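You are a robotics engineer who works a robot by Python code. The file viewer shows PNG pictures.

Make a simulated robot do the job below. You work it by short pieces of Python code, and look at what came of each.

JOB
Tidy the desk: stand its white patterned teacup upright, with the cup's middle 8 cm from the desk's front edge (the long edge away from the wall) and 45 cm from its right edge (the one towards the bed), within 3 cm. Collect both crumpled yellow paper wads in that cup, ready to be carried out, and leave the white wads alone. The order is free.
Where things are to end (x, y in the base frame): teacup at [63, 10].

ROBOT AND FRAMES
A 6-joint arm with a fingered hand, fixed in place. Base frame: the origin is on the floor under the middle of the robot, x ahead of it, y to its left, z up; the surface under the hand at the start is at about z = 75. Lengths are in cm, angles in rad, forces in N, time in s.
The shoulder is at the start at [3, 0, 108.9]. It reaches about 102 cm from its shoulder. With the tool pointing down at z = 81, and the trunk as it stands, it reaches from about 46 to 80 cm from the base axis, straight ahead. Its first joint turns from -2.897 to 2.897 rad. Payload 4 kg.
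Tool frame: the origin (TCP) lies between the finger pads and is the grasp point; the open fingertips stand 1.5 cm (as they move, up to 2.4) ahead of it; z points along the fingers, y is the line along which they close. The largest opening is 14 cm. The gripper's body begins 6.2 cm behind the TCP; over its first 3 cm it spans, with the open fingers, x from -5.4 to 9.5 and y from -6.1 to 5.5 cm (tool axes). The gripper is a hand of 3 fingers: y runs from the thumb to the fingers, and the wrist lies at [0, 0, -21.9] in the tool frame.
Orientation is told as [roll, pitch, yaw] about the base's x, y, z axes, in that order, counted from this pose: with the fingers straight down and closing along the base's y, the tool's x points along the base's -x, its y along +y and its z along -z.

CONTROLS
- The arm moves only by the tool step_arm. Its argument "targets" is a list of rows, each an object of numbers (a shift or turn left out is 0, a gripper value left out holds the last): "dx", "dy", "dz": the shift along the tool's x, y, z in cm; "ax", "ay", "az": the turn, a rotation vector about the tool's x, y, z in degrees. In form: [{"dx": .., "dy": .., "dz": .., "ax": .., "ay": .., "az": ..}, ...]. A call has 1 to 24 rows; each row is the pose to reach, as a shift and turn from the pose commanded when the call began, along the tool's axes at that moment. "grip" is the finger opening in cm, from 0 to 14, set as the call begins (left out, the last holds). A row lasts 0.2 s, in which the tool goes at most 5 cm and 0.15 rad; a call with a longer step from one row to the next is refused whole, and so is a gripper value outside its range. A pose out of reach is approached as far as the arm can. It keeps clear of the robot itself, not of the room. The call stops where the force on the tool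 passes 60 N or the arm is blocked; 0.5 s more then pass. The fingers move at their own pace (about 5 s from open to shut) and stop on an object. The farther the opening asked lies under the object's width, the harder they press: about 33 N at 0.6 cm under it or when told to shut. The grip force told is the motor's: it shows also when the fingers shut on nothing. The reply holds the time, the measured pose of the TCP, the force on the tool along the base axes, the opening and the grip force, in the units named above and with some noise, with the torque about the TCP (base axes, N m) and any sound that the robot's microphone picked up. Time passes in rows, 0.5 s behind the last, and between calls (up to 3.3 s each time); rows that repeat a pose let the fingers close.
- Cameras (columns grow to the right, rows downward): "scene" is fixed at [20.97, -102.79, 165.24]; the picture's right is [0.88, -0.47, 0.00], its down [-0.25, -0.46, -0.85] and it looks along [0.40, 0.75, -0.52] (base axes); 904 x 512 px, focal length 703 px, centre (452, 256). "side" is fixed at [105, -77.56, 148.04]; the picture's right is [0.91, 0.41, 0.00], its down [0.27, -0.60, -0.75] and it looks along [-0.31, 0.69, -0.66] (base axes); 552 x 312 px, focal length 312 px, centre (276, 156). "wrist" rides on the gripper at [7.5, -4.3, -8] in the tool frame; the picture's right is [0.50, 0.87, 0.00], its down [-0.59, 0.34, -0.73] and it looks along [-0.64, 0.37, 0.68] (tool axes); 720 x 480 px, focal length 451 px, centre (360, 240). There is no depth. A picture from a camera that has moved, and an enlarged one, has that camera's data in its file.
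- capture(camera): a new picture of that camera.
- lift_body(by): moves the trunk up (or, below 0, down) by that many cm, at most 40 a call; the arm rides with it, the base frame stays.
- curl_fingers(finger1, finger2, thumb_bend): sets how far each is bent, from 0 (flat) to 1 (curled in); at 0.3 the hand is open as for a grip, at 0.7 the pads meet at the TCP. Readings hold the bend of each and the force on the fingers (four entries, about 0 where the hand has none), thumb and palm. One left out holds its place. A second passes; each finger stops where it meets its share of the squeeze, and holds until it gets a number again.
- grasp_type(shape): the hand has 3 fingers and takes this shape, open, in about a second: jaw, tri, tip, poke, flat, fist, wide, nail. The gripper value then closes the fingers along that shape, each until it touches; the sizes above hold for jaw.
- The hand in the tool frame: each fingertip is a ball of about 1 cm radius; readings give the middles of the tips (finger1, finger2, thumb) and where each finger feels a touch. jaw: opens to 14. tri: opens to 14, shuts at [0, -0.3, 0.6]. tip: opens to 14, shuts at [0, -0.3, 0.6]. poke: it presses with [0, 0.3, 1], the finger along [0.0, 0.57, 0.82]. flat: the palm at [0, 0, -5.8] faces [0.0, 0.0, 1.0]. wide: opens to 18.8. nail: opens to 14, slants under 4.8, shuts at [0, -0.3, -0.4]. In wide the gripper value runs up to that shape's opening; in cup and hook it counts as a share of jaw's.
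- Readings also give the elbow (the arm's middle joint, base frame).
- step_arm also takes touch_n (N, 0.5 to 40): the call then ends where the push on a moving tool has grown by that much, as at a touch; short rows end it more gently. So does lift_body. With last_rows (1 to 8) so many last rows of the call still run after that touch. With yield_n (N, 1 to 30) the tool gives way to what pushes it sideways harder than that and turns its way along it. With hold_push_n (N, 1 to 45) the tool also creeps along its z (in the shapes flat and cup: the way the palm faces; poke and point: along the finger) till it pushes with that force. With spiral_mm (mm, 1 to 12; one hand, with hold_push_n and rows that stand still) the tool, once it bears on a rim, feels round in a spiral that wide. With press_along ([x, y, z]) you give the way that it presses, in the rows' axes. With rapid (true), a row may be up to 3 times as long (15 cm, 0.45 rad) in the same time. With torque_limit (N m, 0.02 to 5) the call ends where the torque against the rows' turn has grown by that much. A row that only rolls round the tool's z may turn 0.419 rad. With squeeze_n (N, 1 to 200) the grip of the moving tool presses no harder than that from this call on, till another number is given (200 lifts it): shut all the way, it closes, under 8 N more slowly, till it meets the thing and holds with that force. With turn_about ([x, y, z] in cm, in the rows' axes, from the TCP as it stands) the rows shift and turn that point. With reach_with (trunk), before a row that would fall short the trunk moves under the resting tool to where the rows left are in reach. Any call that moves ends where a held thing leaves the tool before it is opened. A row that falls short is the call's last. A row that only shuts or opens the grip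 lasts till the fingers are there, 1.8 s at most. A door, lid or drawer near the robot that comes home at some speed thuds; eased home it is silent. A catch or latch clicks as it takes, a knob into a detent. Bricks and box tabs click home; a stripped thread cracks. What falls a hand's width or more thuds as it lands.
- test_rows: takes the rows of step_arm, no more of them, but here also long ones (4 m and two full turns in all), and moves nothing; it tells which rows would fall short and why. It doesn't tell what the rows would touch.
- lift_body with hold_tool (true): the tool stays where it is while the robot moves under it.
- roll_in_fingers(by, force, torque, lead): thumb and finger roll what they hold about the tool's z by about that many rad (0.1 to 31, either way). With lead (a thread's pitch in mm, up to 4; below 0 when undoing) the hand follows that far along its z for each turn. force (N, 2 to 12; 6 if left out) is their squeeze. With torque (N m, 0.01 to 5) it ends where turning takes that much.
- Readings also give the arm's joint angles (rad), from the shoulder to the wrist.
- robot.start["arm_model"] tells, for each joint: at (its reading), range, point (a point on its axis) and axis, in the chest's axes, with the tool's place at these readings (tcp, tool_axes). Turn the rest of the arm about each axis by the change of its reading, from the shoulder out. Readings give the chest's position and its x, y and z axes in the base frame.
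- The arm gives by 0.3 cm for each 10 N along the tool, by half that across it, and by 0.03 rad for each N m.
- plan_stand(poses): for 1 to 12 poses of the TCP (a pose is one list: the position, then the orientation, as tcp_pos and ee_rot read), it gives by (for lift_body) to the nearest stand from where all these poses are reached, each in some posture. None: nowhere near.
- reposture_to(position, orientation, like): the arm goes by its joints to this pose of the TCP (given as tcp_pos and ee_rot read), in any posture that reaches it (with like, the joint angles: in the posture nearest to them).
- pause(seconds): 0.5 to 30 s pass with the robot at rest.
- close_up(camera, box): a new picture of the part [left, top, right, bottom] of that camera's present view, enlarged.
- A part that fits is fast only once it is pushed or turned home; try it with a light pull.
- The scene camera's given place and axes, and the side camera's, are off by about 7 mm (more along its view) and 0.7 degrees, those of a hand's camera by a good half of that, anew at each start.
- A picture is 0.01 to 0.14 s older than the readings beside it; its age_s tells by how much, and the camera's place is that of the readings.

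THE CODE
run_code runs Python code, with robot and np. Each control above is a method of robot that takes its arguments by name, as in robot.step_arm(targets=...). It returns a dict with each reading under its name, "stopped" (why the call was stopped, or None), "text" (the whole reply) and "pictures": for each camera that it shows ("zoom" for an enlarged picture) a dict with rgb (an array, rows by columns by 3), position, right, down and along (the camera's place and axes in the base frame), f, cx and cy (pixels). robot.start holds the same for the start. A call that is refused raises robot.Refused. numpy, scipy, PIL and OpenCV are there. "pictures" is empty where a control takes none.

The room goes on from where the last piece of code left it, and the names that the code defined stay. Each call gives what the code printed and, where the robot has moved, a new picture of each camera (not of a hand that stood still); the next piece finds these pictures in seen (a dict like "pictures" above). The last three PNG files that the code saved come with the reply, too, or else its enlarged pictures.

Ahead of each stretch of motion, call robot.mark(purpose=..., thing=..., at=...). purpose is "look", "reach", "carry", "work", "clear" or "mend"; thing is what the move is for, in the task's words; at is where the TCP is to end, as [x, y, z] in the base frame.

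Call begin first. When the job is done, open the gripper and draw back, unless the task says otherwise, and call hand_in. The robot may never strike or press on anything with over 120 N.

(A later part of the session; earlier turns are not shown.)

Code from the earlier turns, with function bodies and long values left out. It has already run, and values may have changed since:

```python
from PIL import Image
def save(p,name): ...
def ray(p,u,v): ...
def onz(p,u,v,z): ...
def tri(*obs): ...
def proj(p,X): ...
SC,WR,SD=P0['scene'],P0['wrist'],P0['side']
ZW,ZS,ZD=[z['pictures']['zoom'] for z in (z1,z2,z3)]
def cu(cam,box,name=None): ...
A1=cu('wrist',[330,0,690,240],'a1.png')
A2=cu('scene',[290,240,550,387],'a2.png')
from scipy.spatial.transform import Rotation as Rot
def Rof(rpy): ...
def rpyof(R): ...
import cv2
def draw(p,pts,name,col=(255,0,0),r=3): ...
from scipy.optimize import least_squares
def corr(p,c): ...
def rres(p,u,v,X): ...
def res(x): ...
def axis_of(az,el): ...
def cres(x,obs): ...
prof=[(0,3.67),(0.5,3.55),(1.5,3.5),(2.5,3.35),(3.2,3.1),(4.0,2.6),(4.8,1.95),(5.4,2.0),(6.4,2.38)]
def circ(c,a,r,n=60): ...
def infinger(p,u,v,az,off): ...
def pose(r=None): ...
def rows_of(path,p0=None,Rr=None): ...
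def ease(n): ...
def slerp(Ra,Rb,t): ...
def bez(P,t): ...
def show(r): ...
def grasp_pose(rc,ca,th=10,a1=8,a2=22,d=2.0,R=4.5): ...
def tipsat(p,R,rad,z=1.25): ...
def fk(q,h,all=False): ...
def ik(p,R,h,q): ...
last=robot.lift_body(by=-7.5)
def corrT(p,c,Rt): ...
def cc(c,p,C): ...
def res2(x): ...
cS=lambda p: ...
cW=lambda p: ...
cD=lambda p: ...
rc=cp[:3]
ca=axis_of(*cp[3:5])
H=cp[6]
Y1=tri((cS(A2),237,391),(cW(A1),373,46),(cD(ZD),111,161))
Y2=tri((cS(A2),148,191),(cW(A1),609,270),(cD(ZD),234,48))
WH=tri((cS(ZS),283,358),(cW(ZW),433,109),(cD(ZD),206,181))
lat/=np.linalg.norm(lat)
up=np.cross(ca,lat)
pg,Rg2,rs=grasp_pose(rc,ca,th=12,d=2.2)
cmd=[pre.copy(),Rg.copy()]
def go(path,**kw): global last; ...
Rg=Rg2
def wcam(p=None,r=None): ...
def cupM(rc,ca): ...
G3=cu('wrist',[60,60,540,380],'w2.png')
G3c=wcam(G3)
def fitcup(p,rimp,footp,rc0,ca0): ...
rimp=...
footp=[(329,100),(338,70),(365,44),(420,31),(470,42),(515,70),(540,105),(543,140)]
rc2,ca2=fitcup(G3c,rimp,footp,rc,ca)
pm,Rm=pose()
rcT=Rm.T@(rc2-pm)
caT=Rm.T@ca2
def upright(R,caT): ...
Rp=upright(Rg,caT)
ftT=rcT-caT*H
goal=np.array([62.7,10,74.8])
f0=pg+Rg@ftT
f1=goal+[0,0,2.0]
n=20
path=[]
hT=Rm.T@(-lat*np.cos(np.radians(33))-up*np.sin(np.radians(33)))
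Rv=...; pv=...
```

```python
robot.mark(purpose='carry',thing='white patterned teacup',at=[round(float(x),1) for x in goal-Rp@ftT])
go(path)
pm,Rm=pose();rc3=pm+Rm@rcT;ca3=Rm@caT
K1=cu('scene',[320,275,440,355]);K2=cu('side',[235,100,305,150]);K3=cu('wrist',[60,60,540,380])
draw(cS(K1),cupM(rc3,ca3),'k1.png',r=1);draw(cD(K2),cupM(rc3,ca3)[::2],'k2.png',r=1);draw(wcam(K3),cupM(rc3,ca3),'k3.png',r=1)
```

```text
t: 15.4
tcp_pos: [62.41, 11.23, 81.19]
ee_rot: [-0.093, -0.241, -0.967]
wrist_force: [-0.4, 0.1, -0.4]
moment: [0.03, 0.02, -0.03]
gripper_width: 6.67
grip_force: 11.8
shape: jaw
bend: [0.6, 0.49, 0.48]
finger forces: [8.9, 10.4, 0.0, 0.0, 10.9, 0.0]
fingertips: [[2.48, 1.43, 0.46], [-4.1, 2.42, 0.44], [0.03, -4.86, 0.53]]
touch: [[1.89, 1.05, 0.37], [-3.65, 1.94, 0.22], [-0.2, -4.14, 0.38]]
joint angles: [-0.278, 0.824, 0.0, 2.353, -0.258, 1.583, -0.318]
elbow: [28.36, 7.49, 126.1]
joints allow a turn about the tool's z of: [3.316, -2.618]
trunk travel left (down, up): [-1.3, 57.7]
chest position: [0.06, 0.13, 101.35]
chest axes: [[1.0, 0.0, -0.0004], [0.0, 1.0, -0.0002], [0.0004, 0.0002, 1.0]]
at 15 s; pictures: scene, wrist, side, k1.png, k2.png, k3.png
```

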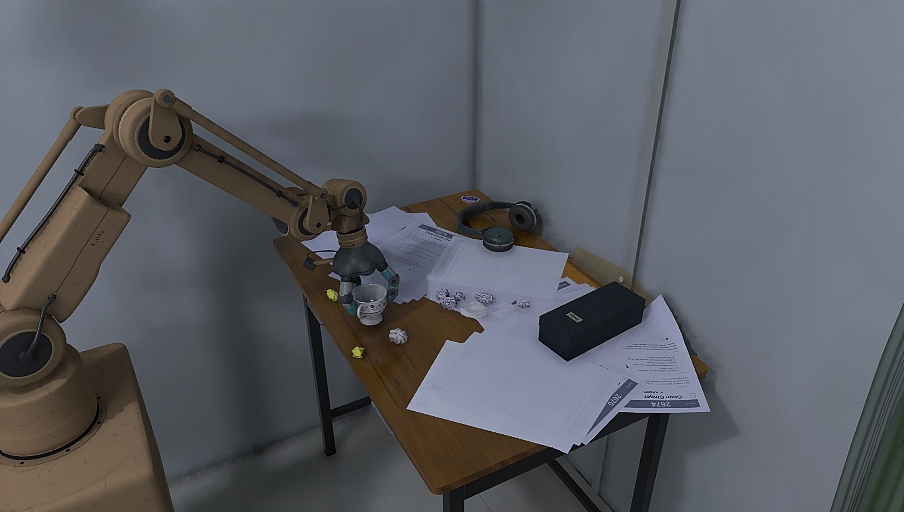

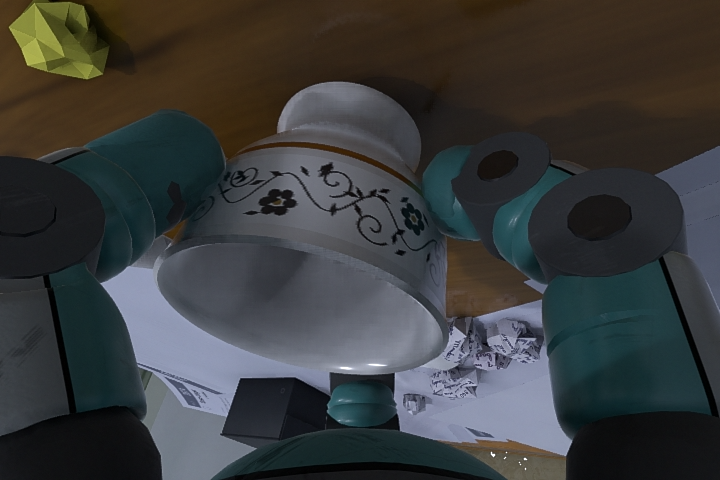

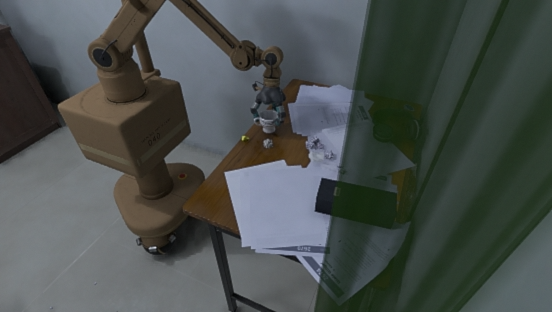

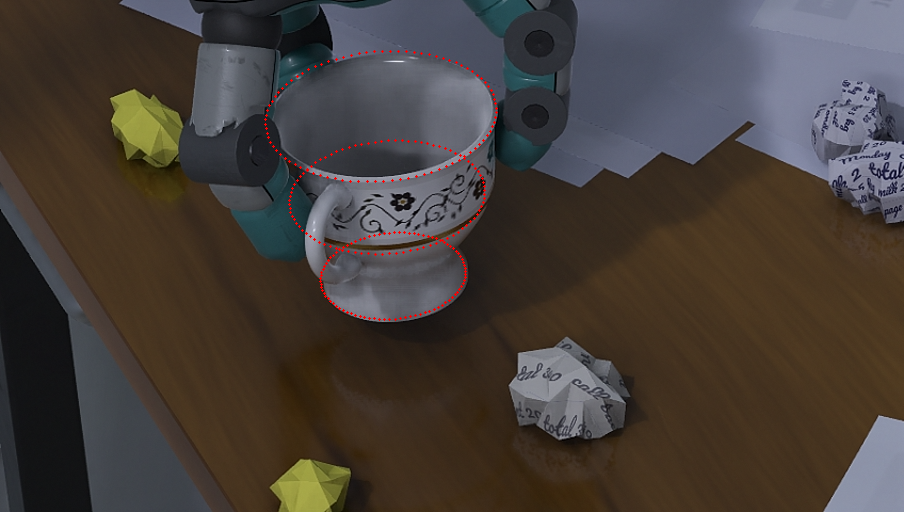

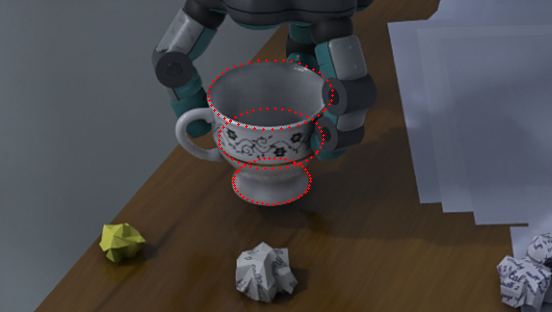

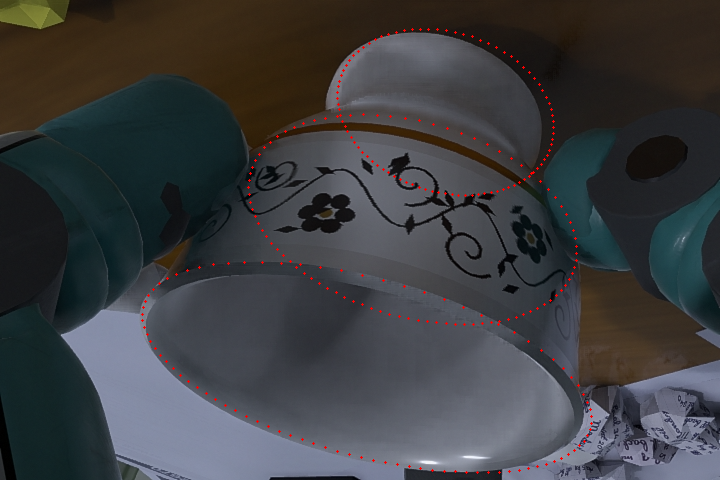

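```python
W2=wcam(seen['wrist'])
print(rc3-ca3*H,ca3)
pc,Rc=cmd[0].copy(),cmd[1].copy()
dzs=[.45,.9,1.25,1.5,1.7,1.85,2.0,2.12,2.24,2.36,2.48,2.6,2.72,2.84]
go([(pc+[min(1,d/1.25)*.15,-min(1,d/1.25)*.1,-d],Rc) for d in dzs],touch_n=2.5)
pm,Rm=pose();print('foot',pm+Rm@ftT)
K1=cu('scene',[320,275,440,355],'k1.png');K2=cu('side',[235,100,305,150],'k2.png')
```

```text
[62.63600065 10.0947991  76.60054406] [-1.64237526e-03 -4.91800460e-04  9.99998530e-01]
t: 17.2
tcp_pos: [62.77, 11.05, 79.69]
ee_rot: [-0.093, -0.241, -0.967]
wrist_force: [-0.6, -1.0, 0.4]
moment: [0.04, 0.02, 0.01]
gripper_width: 6.66
grip_force: 12.0
shape: jaw
bend: [0.6, 0.49, 0.48]
finger forces: [7.5, 10.6, 0.0, 0.0, 11.1, 0.0]
fingertips: [[2.48, 1.43, 0.46], [-4.1, 2.42, 0.44], [0.03, -4.86, 0.53]]
touch: [[1.91, 0.92, 0.23], [-3.62, 1.81, 0.3], [-0.14, -4.12, 0.48]]
joint angles: [-0.274, 0.857, 0.0, 2.381, -0.258, 1.581, -0.321]
elbow: [29.37, 7.49, 125.32]
joints allow a turn about the tool's z of: [3.316, -2.618]
trunk travel left (down, up): [-1.3, 57.7]
chest position: [0.05, 0.12, 101.36]
chest axes: [[1.0, 0.0, -0.0003], [0.0, 1.0, -0.0001], [0.0003, 0.0001, 1.0]]
stopped in row 6: the force on the tool changed by as much as was asked; the commanded pose now lies on the row's line, as far along as the tool got
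foot [62.99600065  9.9147991  75.10054406]
at 17 s; pictures: scene, wrist, side, k1.png, k2.png
```

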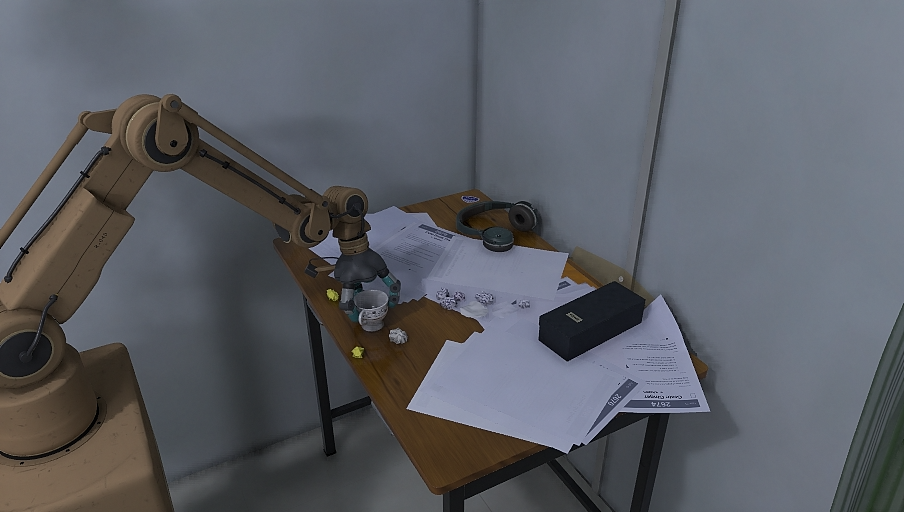

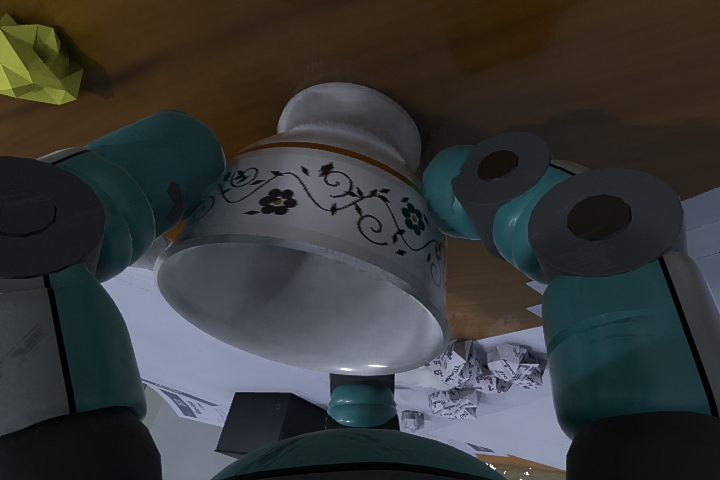

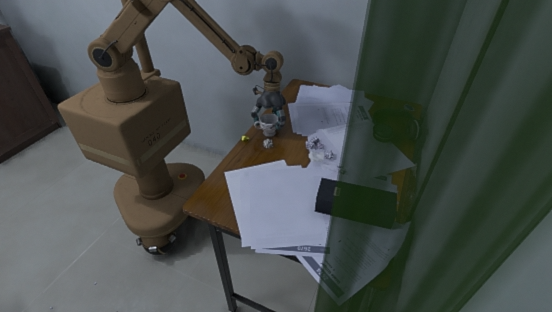

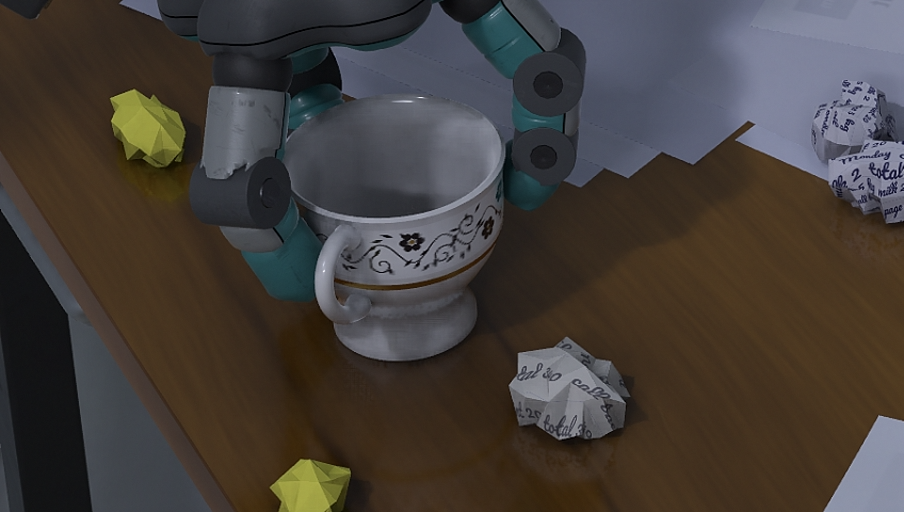

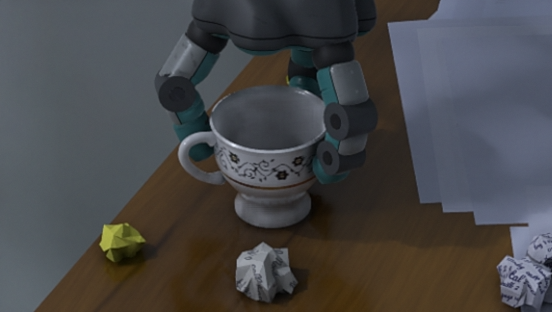

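```python
def around(cam,base,X,w):
    u,v=proj(base,X);h=w*base['rgb'].shape[0]/base['rgb'].shape[1]
    return cu(cam,[float(u-w/2),float(v-h/2),float(u+w/2),float(v+h/2)])
ims=[]
YZ={}
for n,Y in(('1',Y1[0]),('2',Y2[0])):
    a=cS(around('scene',cS(SC),Y,70));b=cD(around('side',cD(SD),Y,36));YZ[n]=(a,b)
    row=[]
    for p in(a,b):
        im=np.ascontiguousarray(p['rgb']).astype('uint8').copy()
        for z in(75,76,77):
            q=proj(p,[Y[0],Y[1],z]);cv2.circle(im,(int(q[0]),int(q[1])),2,(255,0,0),-1)
        q=proj(p,Y).astype(int);sc=p['f']/((Y-p['position'])@p['along']);k=int(2.5*sc);print(n,sc)
        row.append(cv2.resize(im[q[1]-k:q[1]+k,q[0]-k:q[0]+k],(400,400),interpolation=cv2.INTER_CUBIC))
    p=cW(A1);im=np.ascontiguousarray(p['rgb']).astype('uint8').copy()
    for z in(75,76,77):
        q=proj(p,[Y[0],Y[1],z]);cv2.circle(im,(int(q[0]),int(q[1])),1,(255,0,0),-1)
    im=cv2.copyMakeBorder(im,100,100,100,100,cv2.BORDER_CONSTANT)
    q=proj(p,Y).astype(int)+100;sc=p['f']/((Y-p['position'])@p['along']);k=int(2.5*sc)
    row.append(cv2.resize(im[q[1]-k:q[1]+k,q[0]-k:q[0]+k],(400,400),interpolation=cv2.INTER_CUBIC))
    ims.append(np.hstack(row))
Image.fromarray(np.vstack(ims)).save('y.png')
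def ymask(p):
    r=p['rgb'].astype(float);return (r[...,1]>0.85*r[...,0])&(r[...,2]<0.62*r[...,1])&(r[...,1]>45)
def hull(Y,views):
    g=np.mgrid[-2:2:.08,-2:2:.08,74.9:78:.08].reshape(3,-1).T+[Y[0],Y[1],0];ok=np.ones(len(g),bool)
    for p in views:
        m=ymask(p);q=np.round(proj(p,g)).astype(int);ins=(q[:,0]>=0)&(q[:,1]>=0)&(q[:,0]<m.shape[1])&(q[:,1]<m.shape[0])
        v=np.ones(len(g),bool);v[ins]=m[q[ins,1],q[ins,0]];ok&=v
    g=g[ok];print(g.min(0).round(2),g.max(0).round(2),g.mean(0).round(2))
    for z in np.arange(75,77.3,.32):
        h=g[abs(g[:,2]-z)<.05]
        if len(h):print('  ',round(z,2),h[:,:2].min(0).round(2),h[:,:2].max(0).round(2),h[:,:2].mean(0).round(2),round(np.sqrt(len(h)*.0064/np.pi),2))
    return g
g1=hull(Y1[0],list(YZ['1'])+[cW(A1),W2]);g2=hull(Y2[0],list(YZ['2'])+[cW(A1)])
```

```text
1 64.91101504283336
1 40.92033283812748
2 58.03502206767614
2 36.65564858326147
[5.528e+01 4.000e-02 7.490e+01] [57.84  3.32 77.94] [56.38  1.86 75.83]
   75.0 [55.28  0.84] [57.12  3.24] [56.14  2.  ] 0.82
   75.32 [55.28  0.52] [57.44  3.24] [56.28  1.97] 1.0
   75.64 [55.36  0.36] [57.68  3.24] [56.41  1.96] 1.14
   75.96 [55.36  0.2 ] [57.76  3.  ] [56.44  1.84] 1.19
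   76.28 [55.36  0.44] [57.6   2.84] [56.44  1.77] 1.06
   76.6 [55.52  0.92] [57.2  2.6] [56.4   1.77] 0.73
   76.92 [56.08  1.4 ] [56.8   2.04] [56.45  1.72] 0.32
   77.24 [56.    0.12] [56.32  0.84] [56.18  0.42] 0.09
[57.84 21.17 75.06] [58.56 22.69 76.5 ] [58.24 21.78 75.82]
   75.32 [57.84 22.37] [58.   22.53] [57.91 22.45] 0.11
   75.64 [57.92 21.57] [58.4  22.37] [58.16 21.97] 0.2
   75.96 [58.16 21.17] [58.56 21.97] [58.34 21.56] 0.22
   76.28 [58.32 21.17] [58.56 21.49] [58.45 21.32] 0.15
at 17 s; pictures: y.png
```

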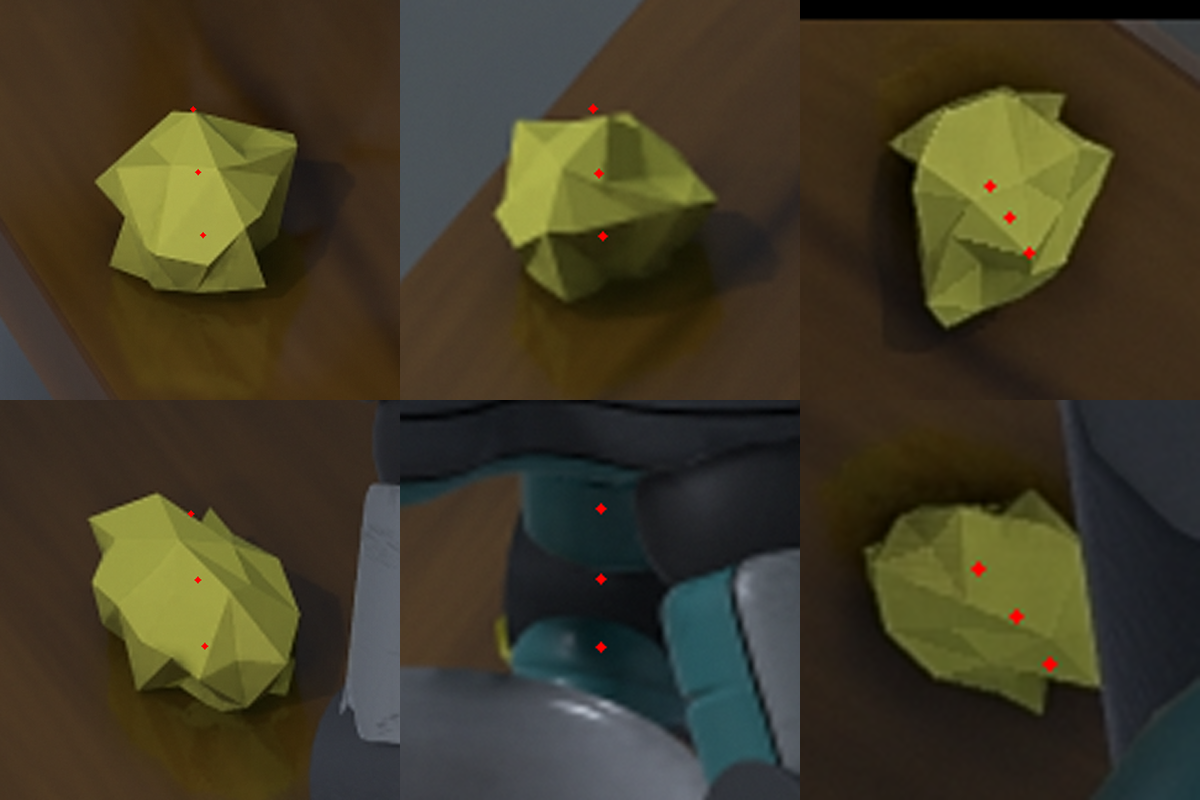

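```python
pc,Rc=cmd[0].copy(),cmd[1].copy()
robot.mark(purpose='clear',thing='white patterned teacup',at=[round(float(x),1) for x in pc])
go([(pc,Rc)],grip=10.5)
w1=np.array([56.42,1.95,76.7]);Rw=Rof([0,0,np.radians(-33)])
hov=np.array([w1[0],w1[1],83.5])
path=[]
for t in ease(14):
    tr_=np.clip((t-.25)/.7,0,1)
    path.append((bez([pc,pc+[0,0,7],pc+[0,0,9],hov+[0,0,4],hov],t),slerp(Rc,Rw,tr_)))
cupc=np.array([63,9.92,81.42]);hd=Rc@hT
Mx=np.vstack([circ(cupc-[0,0,d],np.array([0,0,1.]),r,40) for d,r in prof]+[[cupc-[0,0,d]+hd*r for d,r in[(0,4.5),(.3,5.4),(1.3,5.95),(2.5,5.6),(3.5,4.7)]]])
cl=[round(float(min(np.linalg.norm(Mx-T,axis=1).min() for T in tipsat(p,R,6.25,.7))-1.1),2) for p,R in path];print(cl)
if min(cl)>.3 and max(last['finger forces'])<1 and max(last['bend'])<.47:
    robot.mark(purpose='reach',thing='near crumpled yellow paper wad',at=[round(float(x),1) for x in w1])
    go(path)
```

```text
t: 19.1
tcp_pos: [62.77, 11.05, 79.66]
ee_rot: [-0.093, -0.241, -0.967]
wrist_force: [-0.8, -0.7, 0.2]
mean force: [0.13, -0.14, 0.24]
moment: [0.01, 0.0, 0.04]
gripper_width: 10.55
grip_force: 0.1
shape: jaw
bend: [0.4, 0.39, 0.4]
finger forces: [0.0, 0.0, 0.1, 0.0, 0.0, 0.1]
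fingertips: [[5.46, 3.07, 0.56], [-5.46, 3.27, 0.52], [0.03, -6.18, 0.45]]
joint angles: [-0.274, 0.859, 0.0, 2.382, -0.258, 1.583, -0.321]
elbow: [29.26, 7.45, 125.14]
joints allow a turn about the tool's z of: [3.316, -2.618]
trunk travel left (down, up): [-1.3, 57.7]
chest position: [0.05, 0.12, 101.35]
chest axes: [[1.0, 0.0, -0.0003], [0.0, 1.0, -0.0001], [0.0003, 0.0001, 1.0]]
[0.91, 0.88, 1.25, 2.07, 2.24, 2.73, 3.16, 3.48, 3.83, 4.32, 4.17, 3.92, 3.8, 3.74]
t: 22.4
tcp_pos: [56.47, 1.84, 83.47]
ee_rot: [-0.003, -0.002, -0.579]
wrist_force: [0.0, -0.2, 0.7]
moment: [0.02, 0.05, 0.02]
gripper_width: 10.41
grip_force: 0.0
shape: jaw
bend: [0.4, 0.4, 0.4]
finger forces: [0.1, 0.0, 0.0, 0.1, 0.0, 0.0]
fingertips: [[5.46, 3.07, 0.56], [-5.46, 3.27, 0.52], [0.03, -6.18, 0.45]]
joint angles: [-0.037, 0.628, 0.0, 2.429, -0.003, 1.571, -0.955]
elbow: [24.27, 0.75, 130.98]
joints allow a turn about the tool's z of: [3.84, -1.92]
trunk travel left (down, up): [-1.3, 57.7]
chest position: [0.05, 0.12, 101.36]
chest axes: [[1.0, 0.0, -0.0003], [0.0, 1.0, -0.0001], [0.0003, 0.0001, 1.0]]
at 22 s; pictures: scene, wrist, side
```

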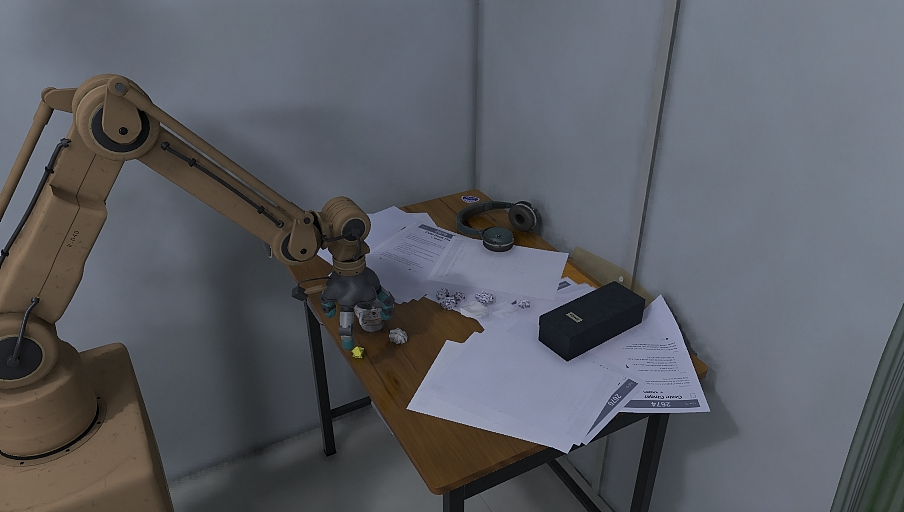

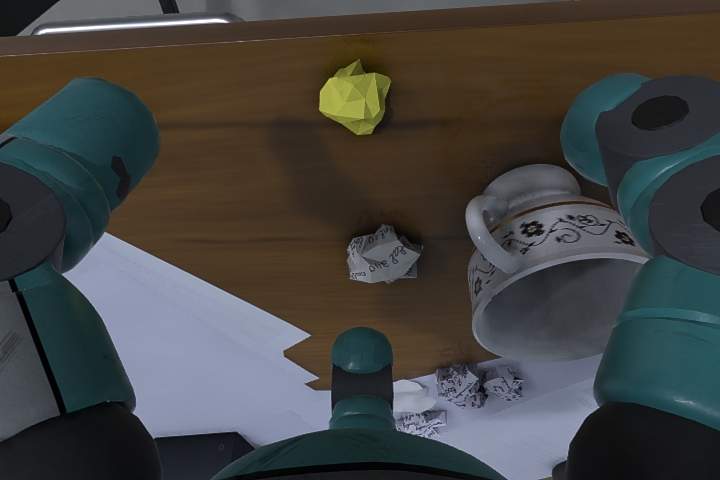

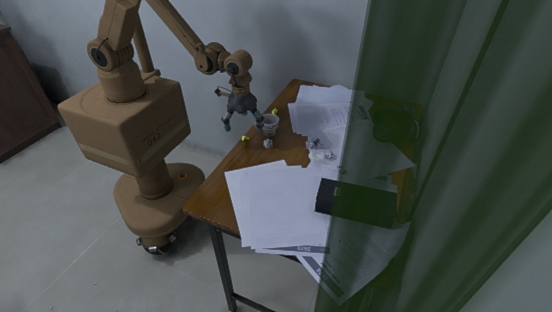

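```python
W3=wcam(seen['wrist'])
m=ymask(W3);m[200:]=0;vv,uu=np.nonzero(m);print(uu.mean(),vv.mean(),onz(W3,uu.mean(),vv.mean(),75.8))
print(tri((W3,uu.mean(),vv.mean()),(cS(A2),237,391),(cW(A1),373,46),(cD(ZD),111,161),(W2,58,38)))
g1=hull(Y1[0],list(YZ['1'])+[cW(A1),W2,W3])
for uv in[(0,56),(300,39),(719,12)]:print(onz(W3,*uv,75).round(2))
draw(W3,np.vstack([cupM(cupc,np.array([0,0,1.])),Mx[-5:],tipsat(w1,Rw,3.4,1.6)]),'w1.png',r=1)
```

```text
354.6114614751851 98.05045242665204 [56.20979271  1.68890074 75.8       ]
(array([56.44,  1.86, 75.67]), [0.23, 0.03, 0.08, 0.16, 0.01])
[55.28  0.28 74.9 ] [57.76  3.08 77.3 ] [56.35  1.82 75.82]
   75.0 [55.36  0.84] [57.12  3.  ] [56.2   1.93] 0.77
   75.32 [55.28  0.52] [57.36  3.  ] [56.28  1.89] 0.96
   75.64 [55.36  0.36] [57.6   2.92] [56.36  1.85] 1.07
   75.96 [55.36  0.36] [57.68  2.76] [56.38  1.77] 1.13
   76.28 [55.36  0.52] [57.44  2.76] [56.39  1.77] 1.02
   76.6 [55.52  0.92] [57.2  2.6] [56.39  1.77] 0.73
   76.92 [56.08  1.4 ] [56.8   2.04] [56.45  1.72] 0.32
   77.24 [56.    0.84] [56.    0.84] [56.    0.84] 0.05
[ 54.28 -11.1   75.  ]
[54.27 -0.13 75.  ]
[54.15 14.16 75.  ]
at 22 s; pictures: w1.png
```

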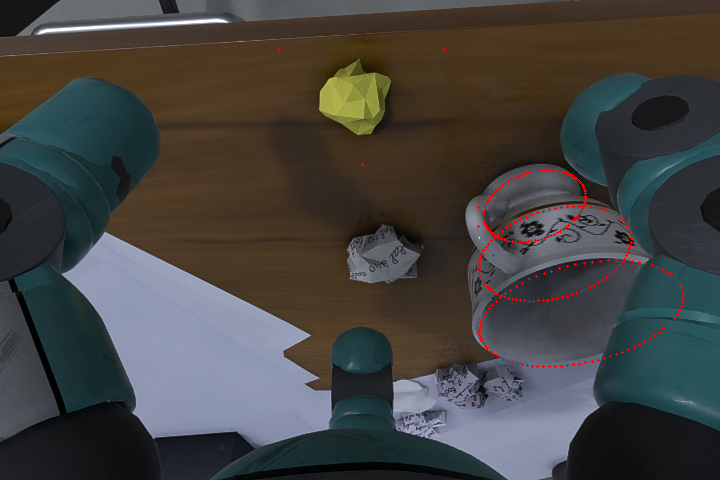

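```python
w1=np.array([56.3,1.85,76.65]);pc=cmd[0].copy()
fr=[.06,.14,.25,.38,.52,.66,.78,.87,.93,.97,1.0]
go([(pc+(w1-pc)*t,Rw) for t in fr],grip=4.8,touch_n=2.5)
_=cu('scene',[320,300,420,370],'k1.png');_=cu('side',[220,105,290,155],'k2.png')
```

```text
t: 26.2
tcp_pos: [56.04, 1.74, 76.74]
ee_rot: [-0.005, -0.002, -0.579]
wrist_force: [0.3, -0.1, 0.4]
moment: [-0.02, 0.01, 0.02]
gripper_width: 4.92
grip_force: 0.0
shape: jaw
bend: [0.57, 0.57, 0.56]
finger forces: [0.1, 0.1, 0.0, 0.0, 1.4, 0.0]
fingertips: [[3.06, 1.71, 0.49], [-2.96, 1.7, 0.45], [0.0, -3.34, 0.49]]
touch: [-, -, [-0.08, -3.5, 1.71]]
joint angles: [-0.035, 0.78, 0.0, 2.59, -0.005, 1.571, -0.958]
elbow: [29.0, 1.03, 127.32]
joints allow a turn about the tool's z of: [3.84, -1.92]
trunk travel left (down, up): [-1.3, 57.7]
chest position: [0.04, 0.12, 101.35]
chest axes: [[1.0, 0.0, -0.0002], [0.0, 1.0, -0.0001], [0.0002, 0.0001, 1.0]]
stopped in row 11: the force on the tool changed by as much as was asked; the commanded pose now lies on the row's line, as far along as the tool got
at 26 s; pictures: scene, wrist, side, k1.png, k2.png
```

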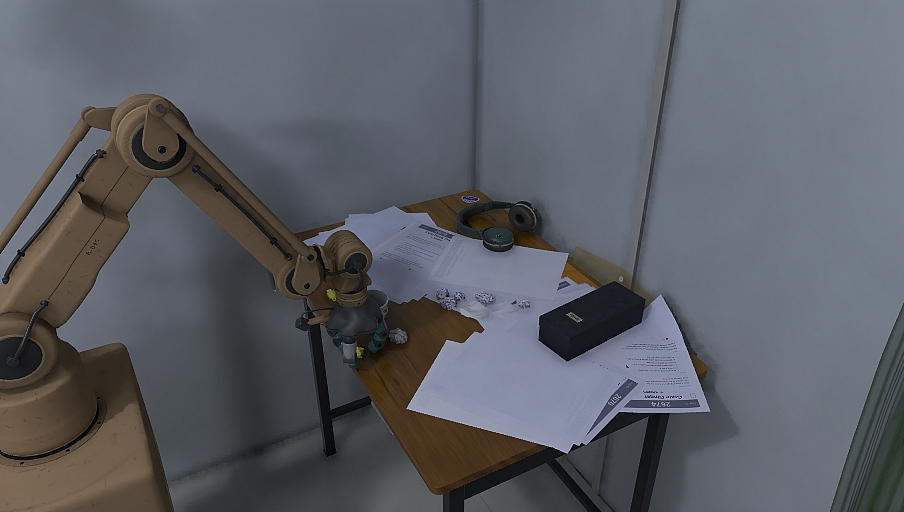

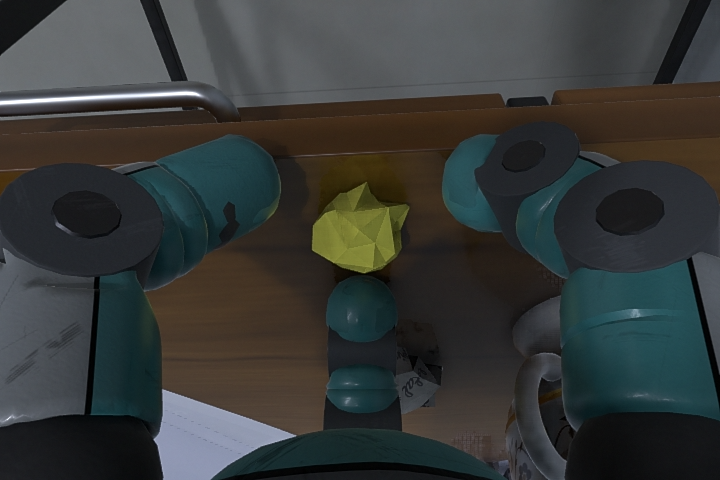

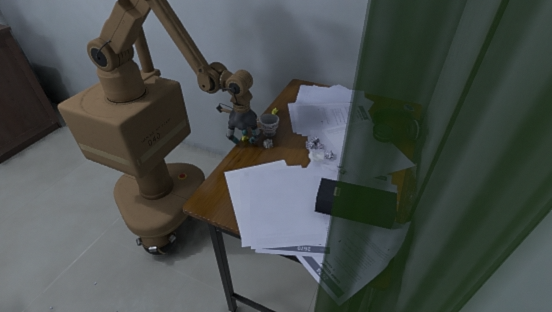

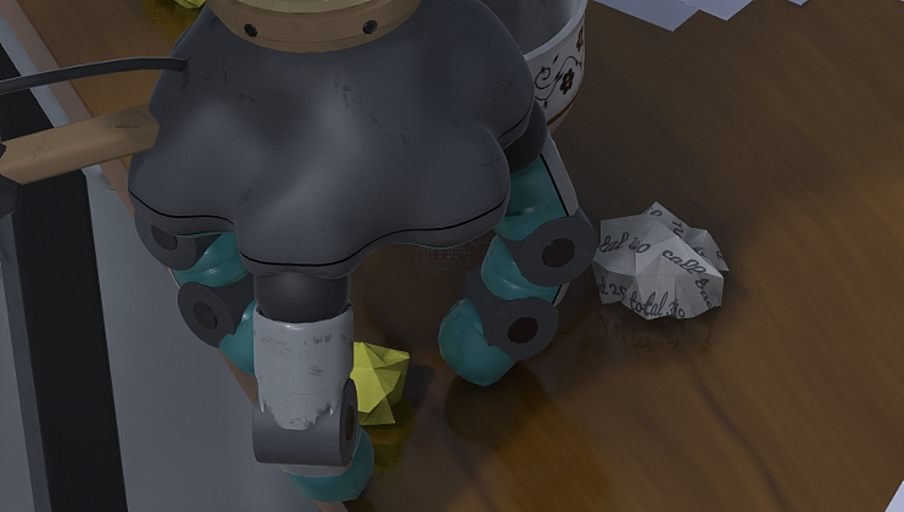

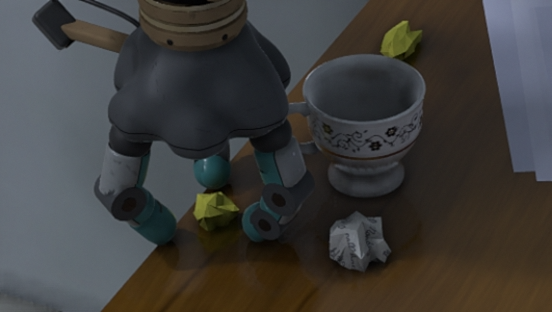

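```python
W4=wcam(seen['wrist']);m=ymask(W4);m[:170]=0;m[290:]=0;vv,uu=np.nonzero(m);X=onz(W4,uu.mean(),vv.mean(),75.8);print(X,pose()[0])
pc,Rc=cmd[0].copy(),cmd[1].copy()
dxy=np.clip(X[:2]-pc[:2],-.3,.3)
go([(pc+[dxy[0],dxy[1],.08],Rc)]*7,grip=0,squeeze_n=4)
_=cu('side',[220,115,276,155],'k2.png')
```

```text
[56.03286632  1.64418431 75.8       ] [56.04  1.74 76.74]
t: 28.0
tcp_pos: [56.11, 1.63, 77.0]
ee_rot: [0.001, -0.003, -0.579]
wrist_force: [-0.1, 1.6, 6.4]
mean force: [0.13, 0.36, 2.84]
moment: [0.1, 0.05, 0.02]
gripper_width: 1.58
grip_force: 3.8
shape: jaw
bend: [0.67, 0.61, 0.66]
finger forces: [8.9, 4.8, 0.0, 0.0, 3.0, 0.1]
fingertips: [[1.59, 0.91, 0.85], [-1.93, 1.06, 0.76], [-0.02, -1.62, 0.51]]
touch: [[1.25, 0.82, 1.64], [-1.07, 0.96, 0.92], [-0.22, -0.92, 0.92]]
joint angles: [-0.031, 0.771, 0.0, 2.587, -0.002, 1.567, -0.96]
elbow: [28.53, 0.57, 127.35]
joints allow a turn about the tool's z of: [3.84, -1.92]
trunk travel left (down, up): [-1.3, 57.7]
chest position: [0.04, 0.12, 101.35]
chest axes: [[1.0, 0.0, -0.0001], [0.0, 1.0, -0.0001], [0.0001, 0.0001, 1.0]]
at 28 s; pictures: scene, wrist, side, k2.png
```

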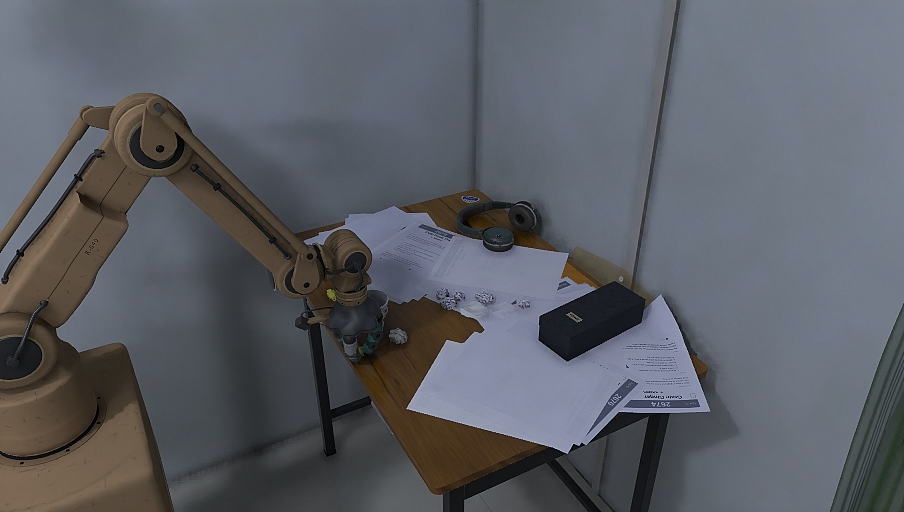

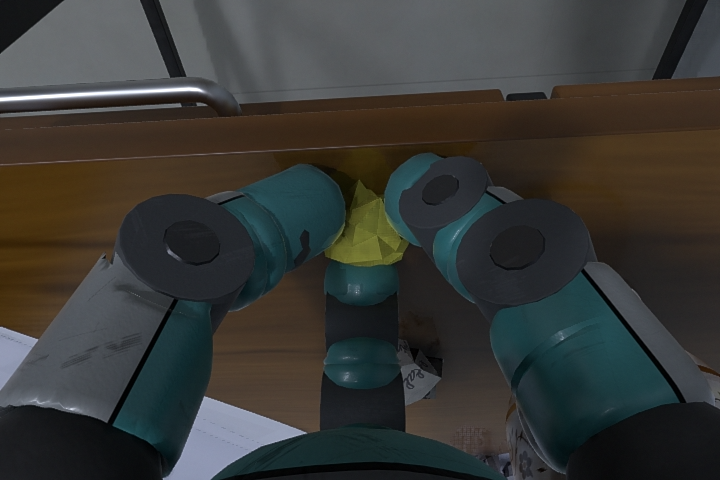

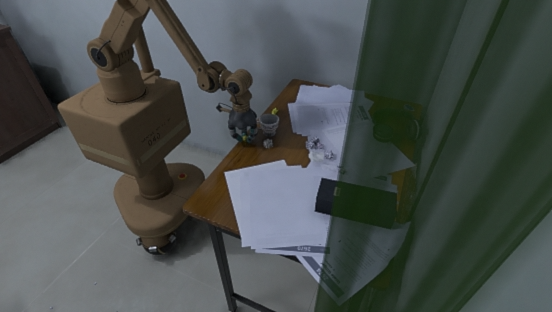

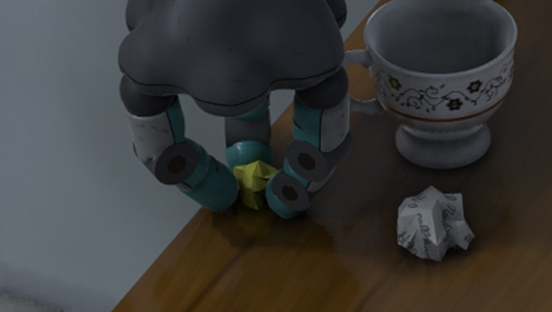

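```python
pc,Rc=cmd[0].copy(),cmd[1].copy()
drop=np.array([62.85,9.85,83.25])
robot.mark(purpose='carry',thing='near crumpled yellow paper wad',at=drop.tolist())
path=[(bez([pc,pc+[0,0,5],pc+[0,0,11],drop+[0,0,3.5],drop],t),Rc) for t in ease(13)]
print([round(float(min(np.linalg.norm(Mx-T,axis=1).min() for T in np.vstack([tipsat(p,R,2,.9),tipsat(p,R,3.2,-.6),[p-[0,0,1.3]]]))-1.2),2) for p,R in path])
go(path)
_=cu('scene',[320,260,440,345],'k1.png');_=cu('side',[235,95,305,145],'k2.png')
```

```text
[3.54, 3.37, 3.05, 2.71, 2.56, 2.32, 2.03, 1.81, 1.8, 1.4, 1.0, 0.72, 0.6]
t: 31.1
tcp_pos: [63.02, 9.8, 83.24]
ee_rot: [-0.005, -0.002, -0.58]
wrist_force: [0.2, 0.1, 0.3]
moment: [-0.01, 0.01, 0.01]
gripper_width: 1.66
grip_force: 2.5
shape: jaw
bend: [0.68, 0.68, 0.66]
finger forces: [2.5, 2.8, 0.0, 0.0, 1.0, 0.0]
fingertips: [[1.64, 0.93, 0.78], [-1.9, 1.1, 0.62], [0.04, -1.75, 0.57]]
touch: [[0.74, 0.8, 0.91], [-1.14, 0.84, 0.77], [-0.13, -0.87, 0.9]]
joint angles: [-0.164, 0.778, 0.0, 2.29, -0.003, 1.571, -0.827]
elbow: [28.29, 4.3, 127.42]
joints allow a turn about the tool's z of: [3.84, -2.094]
trunk travel left (down, up): [-1.3, 57.7]
chest position: [0.05, 0.12, 101.36]
chest axes: [[1.0, 0.0, -0.0003], [0.0, 1.0, -0.0001], [0.0003, 0.0001, 1.0]]
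at 31 s; pictures: scene, wrist, side, k1.png, k2.png
```

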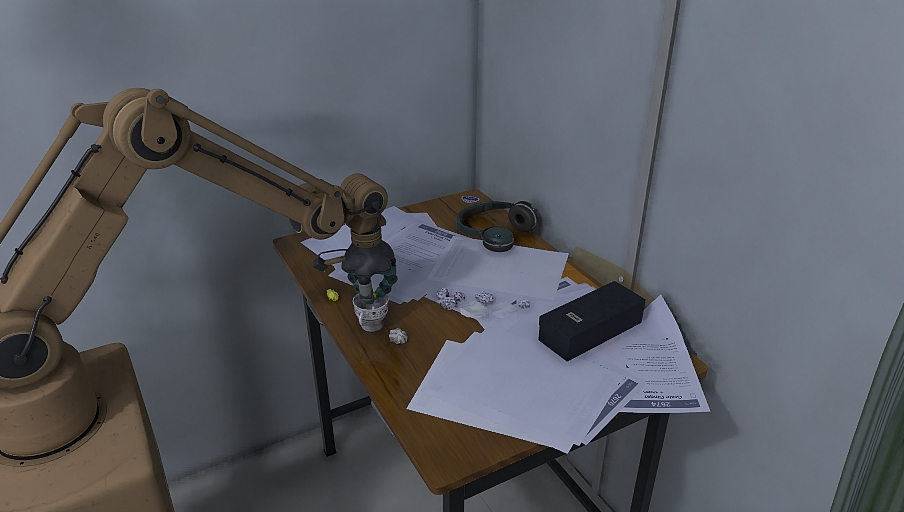

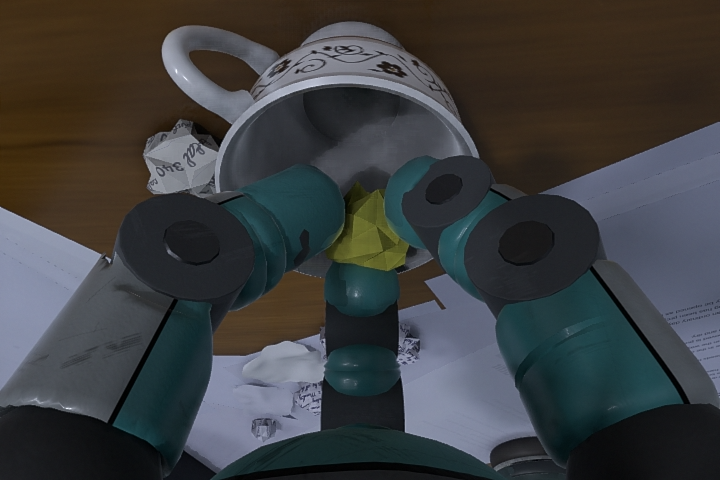

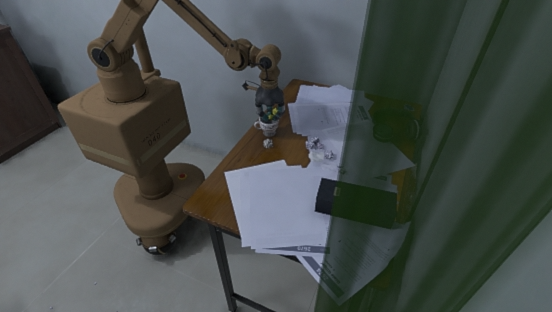

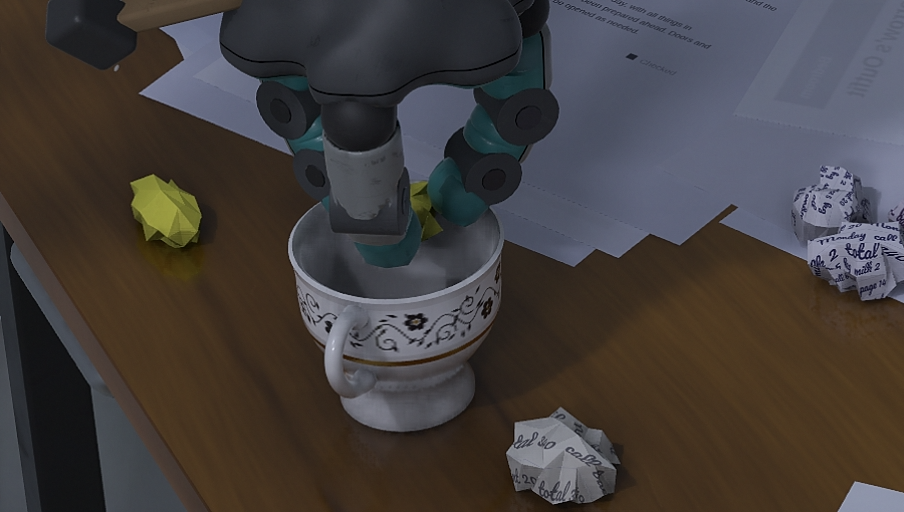

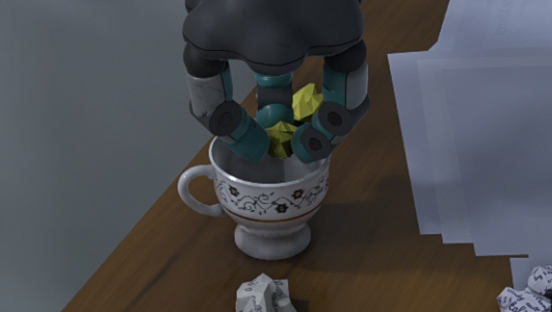

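```python
robot.mark(purpose='clear',thing='near crumpled yellow paper wad',at=drop.tolist())
go([(drop,Rc)],grip=3.3)
g2=hull(Y2[0],[YZ['2'][0],cD(ZD),cW(A1)])
h=g2[(g2[:,2]>75.5)&(g2[:,2]<76.4)][:,:2];ev,evec=np.linalg.eigh(np.cov(h.T));print(h.mean(0),4*np.sqrt(ev),np.degrees(np.arctan2(evec[1,1],evec[0,1])))
```

```text
t: 32.3
tcp_pos: [63.0, 9.79, 83.25]
ee_rot: [-0.005, -0.002, -0.58]
wrist_force: [-0.4, 0.1, 0.0]
mean force: [-0.02, -0.19, -0.18]
moment: [-0.02, 0.02, 0.0]
gripper_width: 3.39
grip_force: 0.1
shape: jaw
bend: [0.61, 0.6, 0.61]
finger forces: [0.0, 0.0, 0.0, 0.1, 0.1, 0.1]
fingertips: [[2.26, 1.26, 0.48], [-2.36, 1.38, 0.53], [0.05, -2.71, 0.63]]
joint angles: [-0.164, 0.777, 0.0, 2.29, -0.003, 1.571, -0.827]
elbow: [28.13, 4.2, 127.47]
joints allow a turn about the tool's z of: [3.84, -2.094]
trunk travel left (down, up): [-1.3, 57.7]
chest position: [0.05, 0.12, 101.35]
chest axes: [[1.0, 0.0, -0.0003], [0.0, 1.0, -0.0001], [0.0003, 0.0001, 1.0]]
[57.84 21.17 74.9 ] [60.08 25.09 77.78] [58.97 22.82 75.92]
   75.0 [57.92 21.73] [59.84 25.09] [58.91 23.48] 1.14
   75.32 [57.84 21.41] [60.   25.09] [58.97 23.2 ] 1.29
   75.64 [57.84 21.17] [60.08 25.01] [59.01 22.98] 1.36
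   75.96 [57.84 21.17] [60.   24.69] [59.   22.77] 1.31
   76.28 [58.   21.17] [59.84 24.45] [58.97 22.6 ] 1.2
   76.6 [58.08 21.17] [59.76 24.21] [58.94 22.45] 1.07
   76.92 [58.32 21.17] [59.6  23.81] [58.93 22.23] 0.87
   77.24 [58.56 21.17] [59.44 22.85] [58.97 21.88] 0.61
[58.99507237 22.80139543] [1.96472133 3.57940731] 83.24990592767112
at 32 s; pictures: scene, wrist, side
```

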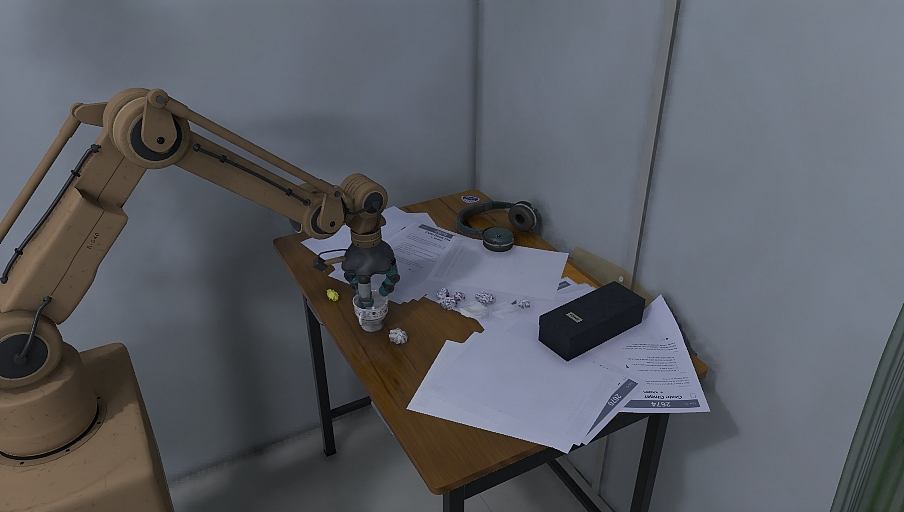

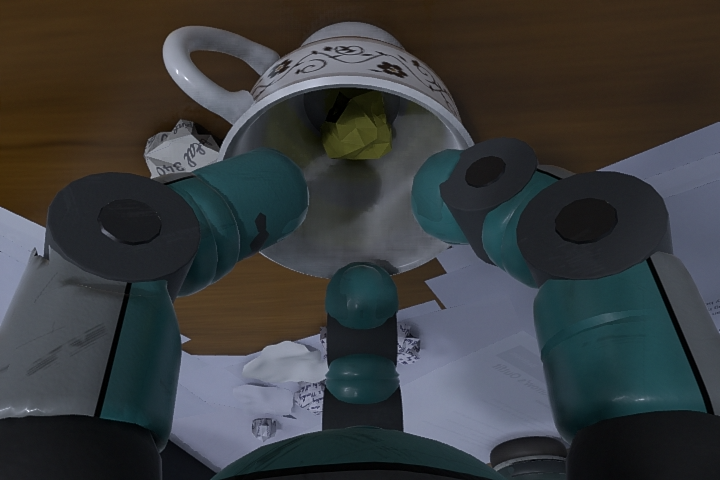

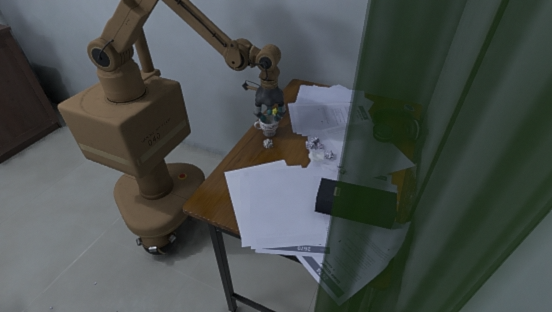

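```python
pc,Rc=cmd[0].copy(),cmd[1].copy()
w2=np.array([58.95,23.1,76.9]);Rw=Rof([0,0,np.radians(-35)]);hov=np.array([w2[0],w2[1],80.2])
robot.mark(purpose='reach',thing='far crumpled yellow paper wad',at=w2.tolist())
ts=[.05,.12,.22,.34,.47,.6,.73,.84,.92,.975,1]
path=[(bez([pc,pc+[0,0,4],hov+[0,0,7],hov],t),slerp(Rc,Rw,t)) for t in ts]
print([round(float(min(np.linalg.norm(Mx-T,axis=1).min() for T in tipsat(p,R,3.6,.7))-1.05),2) for p,R in path])
go(path,grip=5.2)
W5=wcam();m=ymask(W5);m[:, :250]=0;m[:,480:]=0
n,lab,st,cen=cv2.connectedComponentsWithStats(m.astype('uint8'));i=1+np.argmax(st[1:,4]);print(cen[i],onz(W5,*cen[i],75.9))
print(tri((W5,*cen[i]),(cS(A2),148,191),(cD(ZD),234,48)))
draw(W5,np.vstack([tipsat(w2,Rw,3.6,1.0),tipsat(w2,Rw,1.1,1.0),[w2-[0,0,1]]]),'w1.png',r=2)
```

```text
[0.64, 1.37, 2.13, 2.66, 2.96, 3.86, 5.23, 6.34, 6.96, 7.3, 7.39]
t: 35.0
tcp_pos: [59.08, 23.23, 80.21]
ee_rot: [0.002, 0.003, -0.61]
wrist_force: [-0.7, 0.4, 0.2]
moment: [0.0, -0.01, -0.01]
gripper_width: 5.23
grip_force: 0.0
shape: jaw
bend: [0.55, 0.55, 0.55]
finger forces: [0.0, 0.0, 0.0, 0.0, 0.1, 0.0]
fingertips: [[3.1, 1.73, 0.55], [-3.2, 1.78, 0.53], [0.01, -3.68, 0.55]]
joint angles: [-0.389, 0.831, 0.0, 2.356, 0.003, 1.573, -0.572]
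elbow: [27.74, 10.19, 126.02]
joints allow a turn about the tool's z of: [3.491, -2.443]
trunk travel left (down, up): [-1.3, 57.7]
chest position: [0.05, 0.13, 101.36]
chest axes: [[1.0, 0.0, -0.0003], [0.0, 1.0, -0.0002], [0.0003, 0.0002, 1.0]]
[356.70541888 144.84257919] [58.59398808 23.19363033 75.9       ]
(array([58.9 , 23.24, 75.65]), [0.13, 0.05, 0.08])
at 35 s; pictures: scene, wrist, side, w1.png
```

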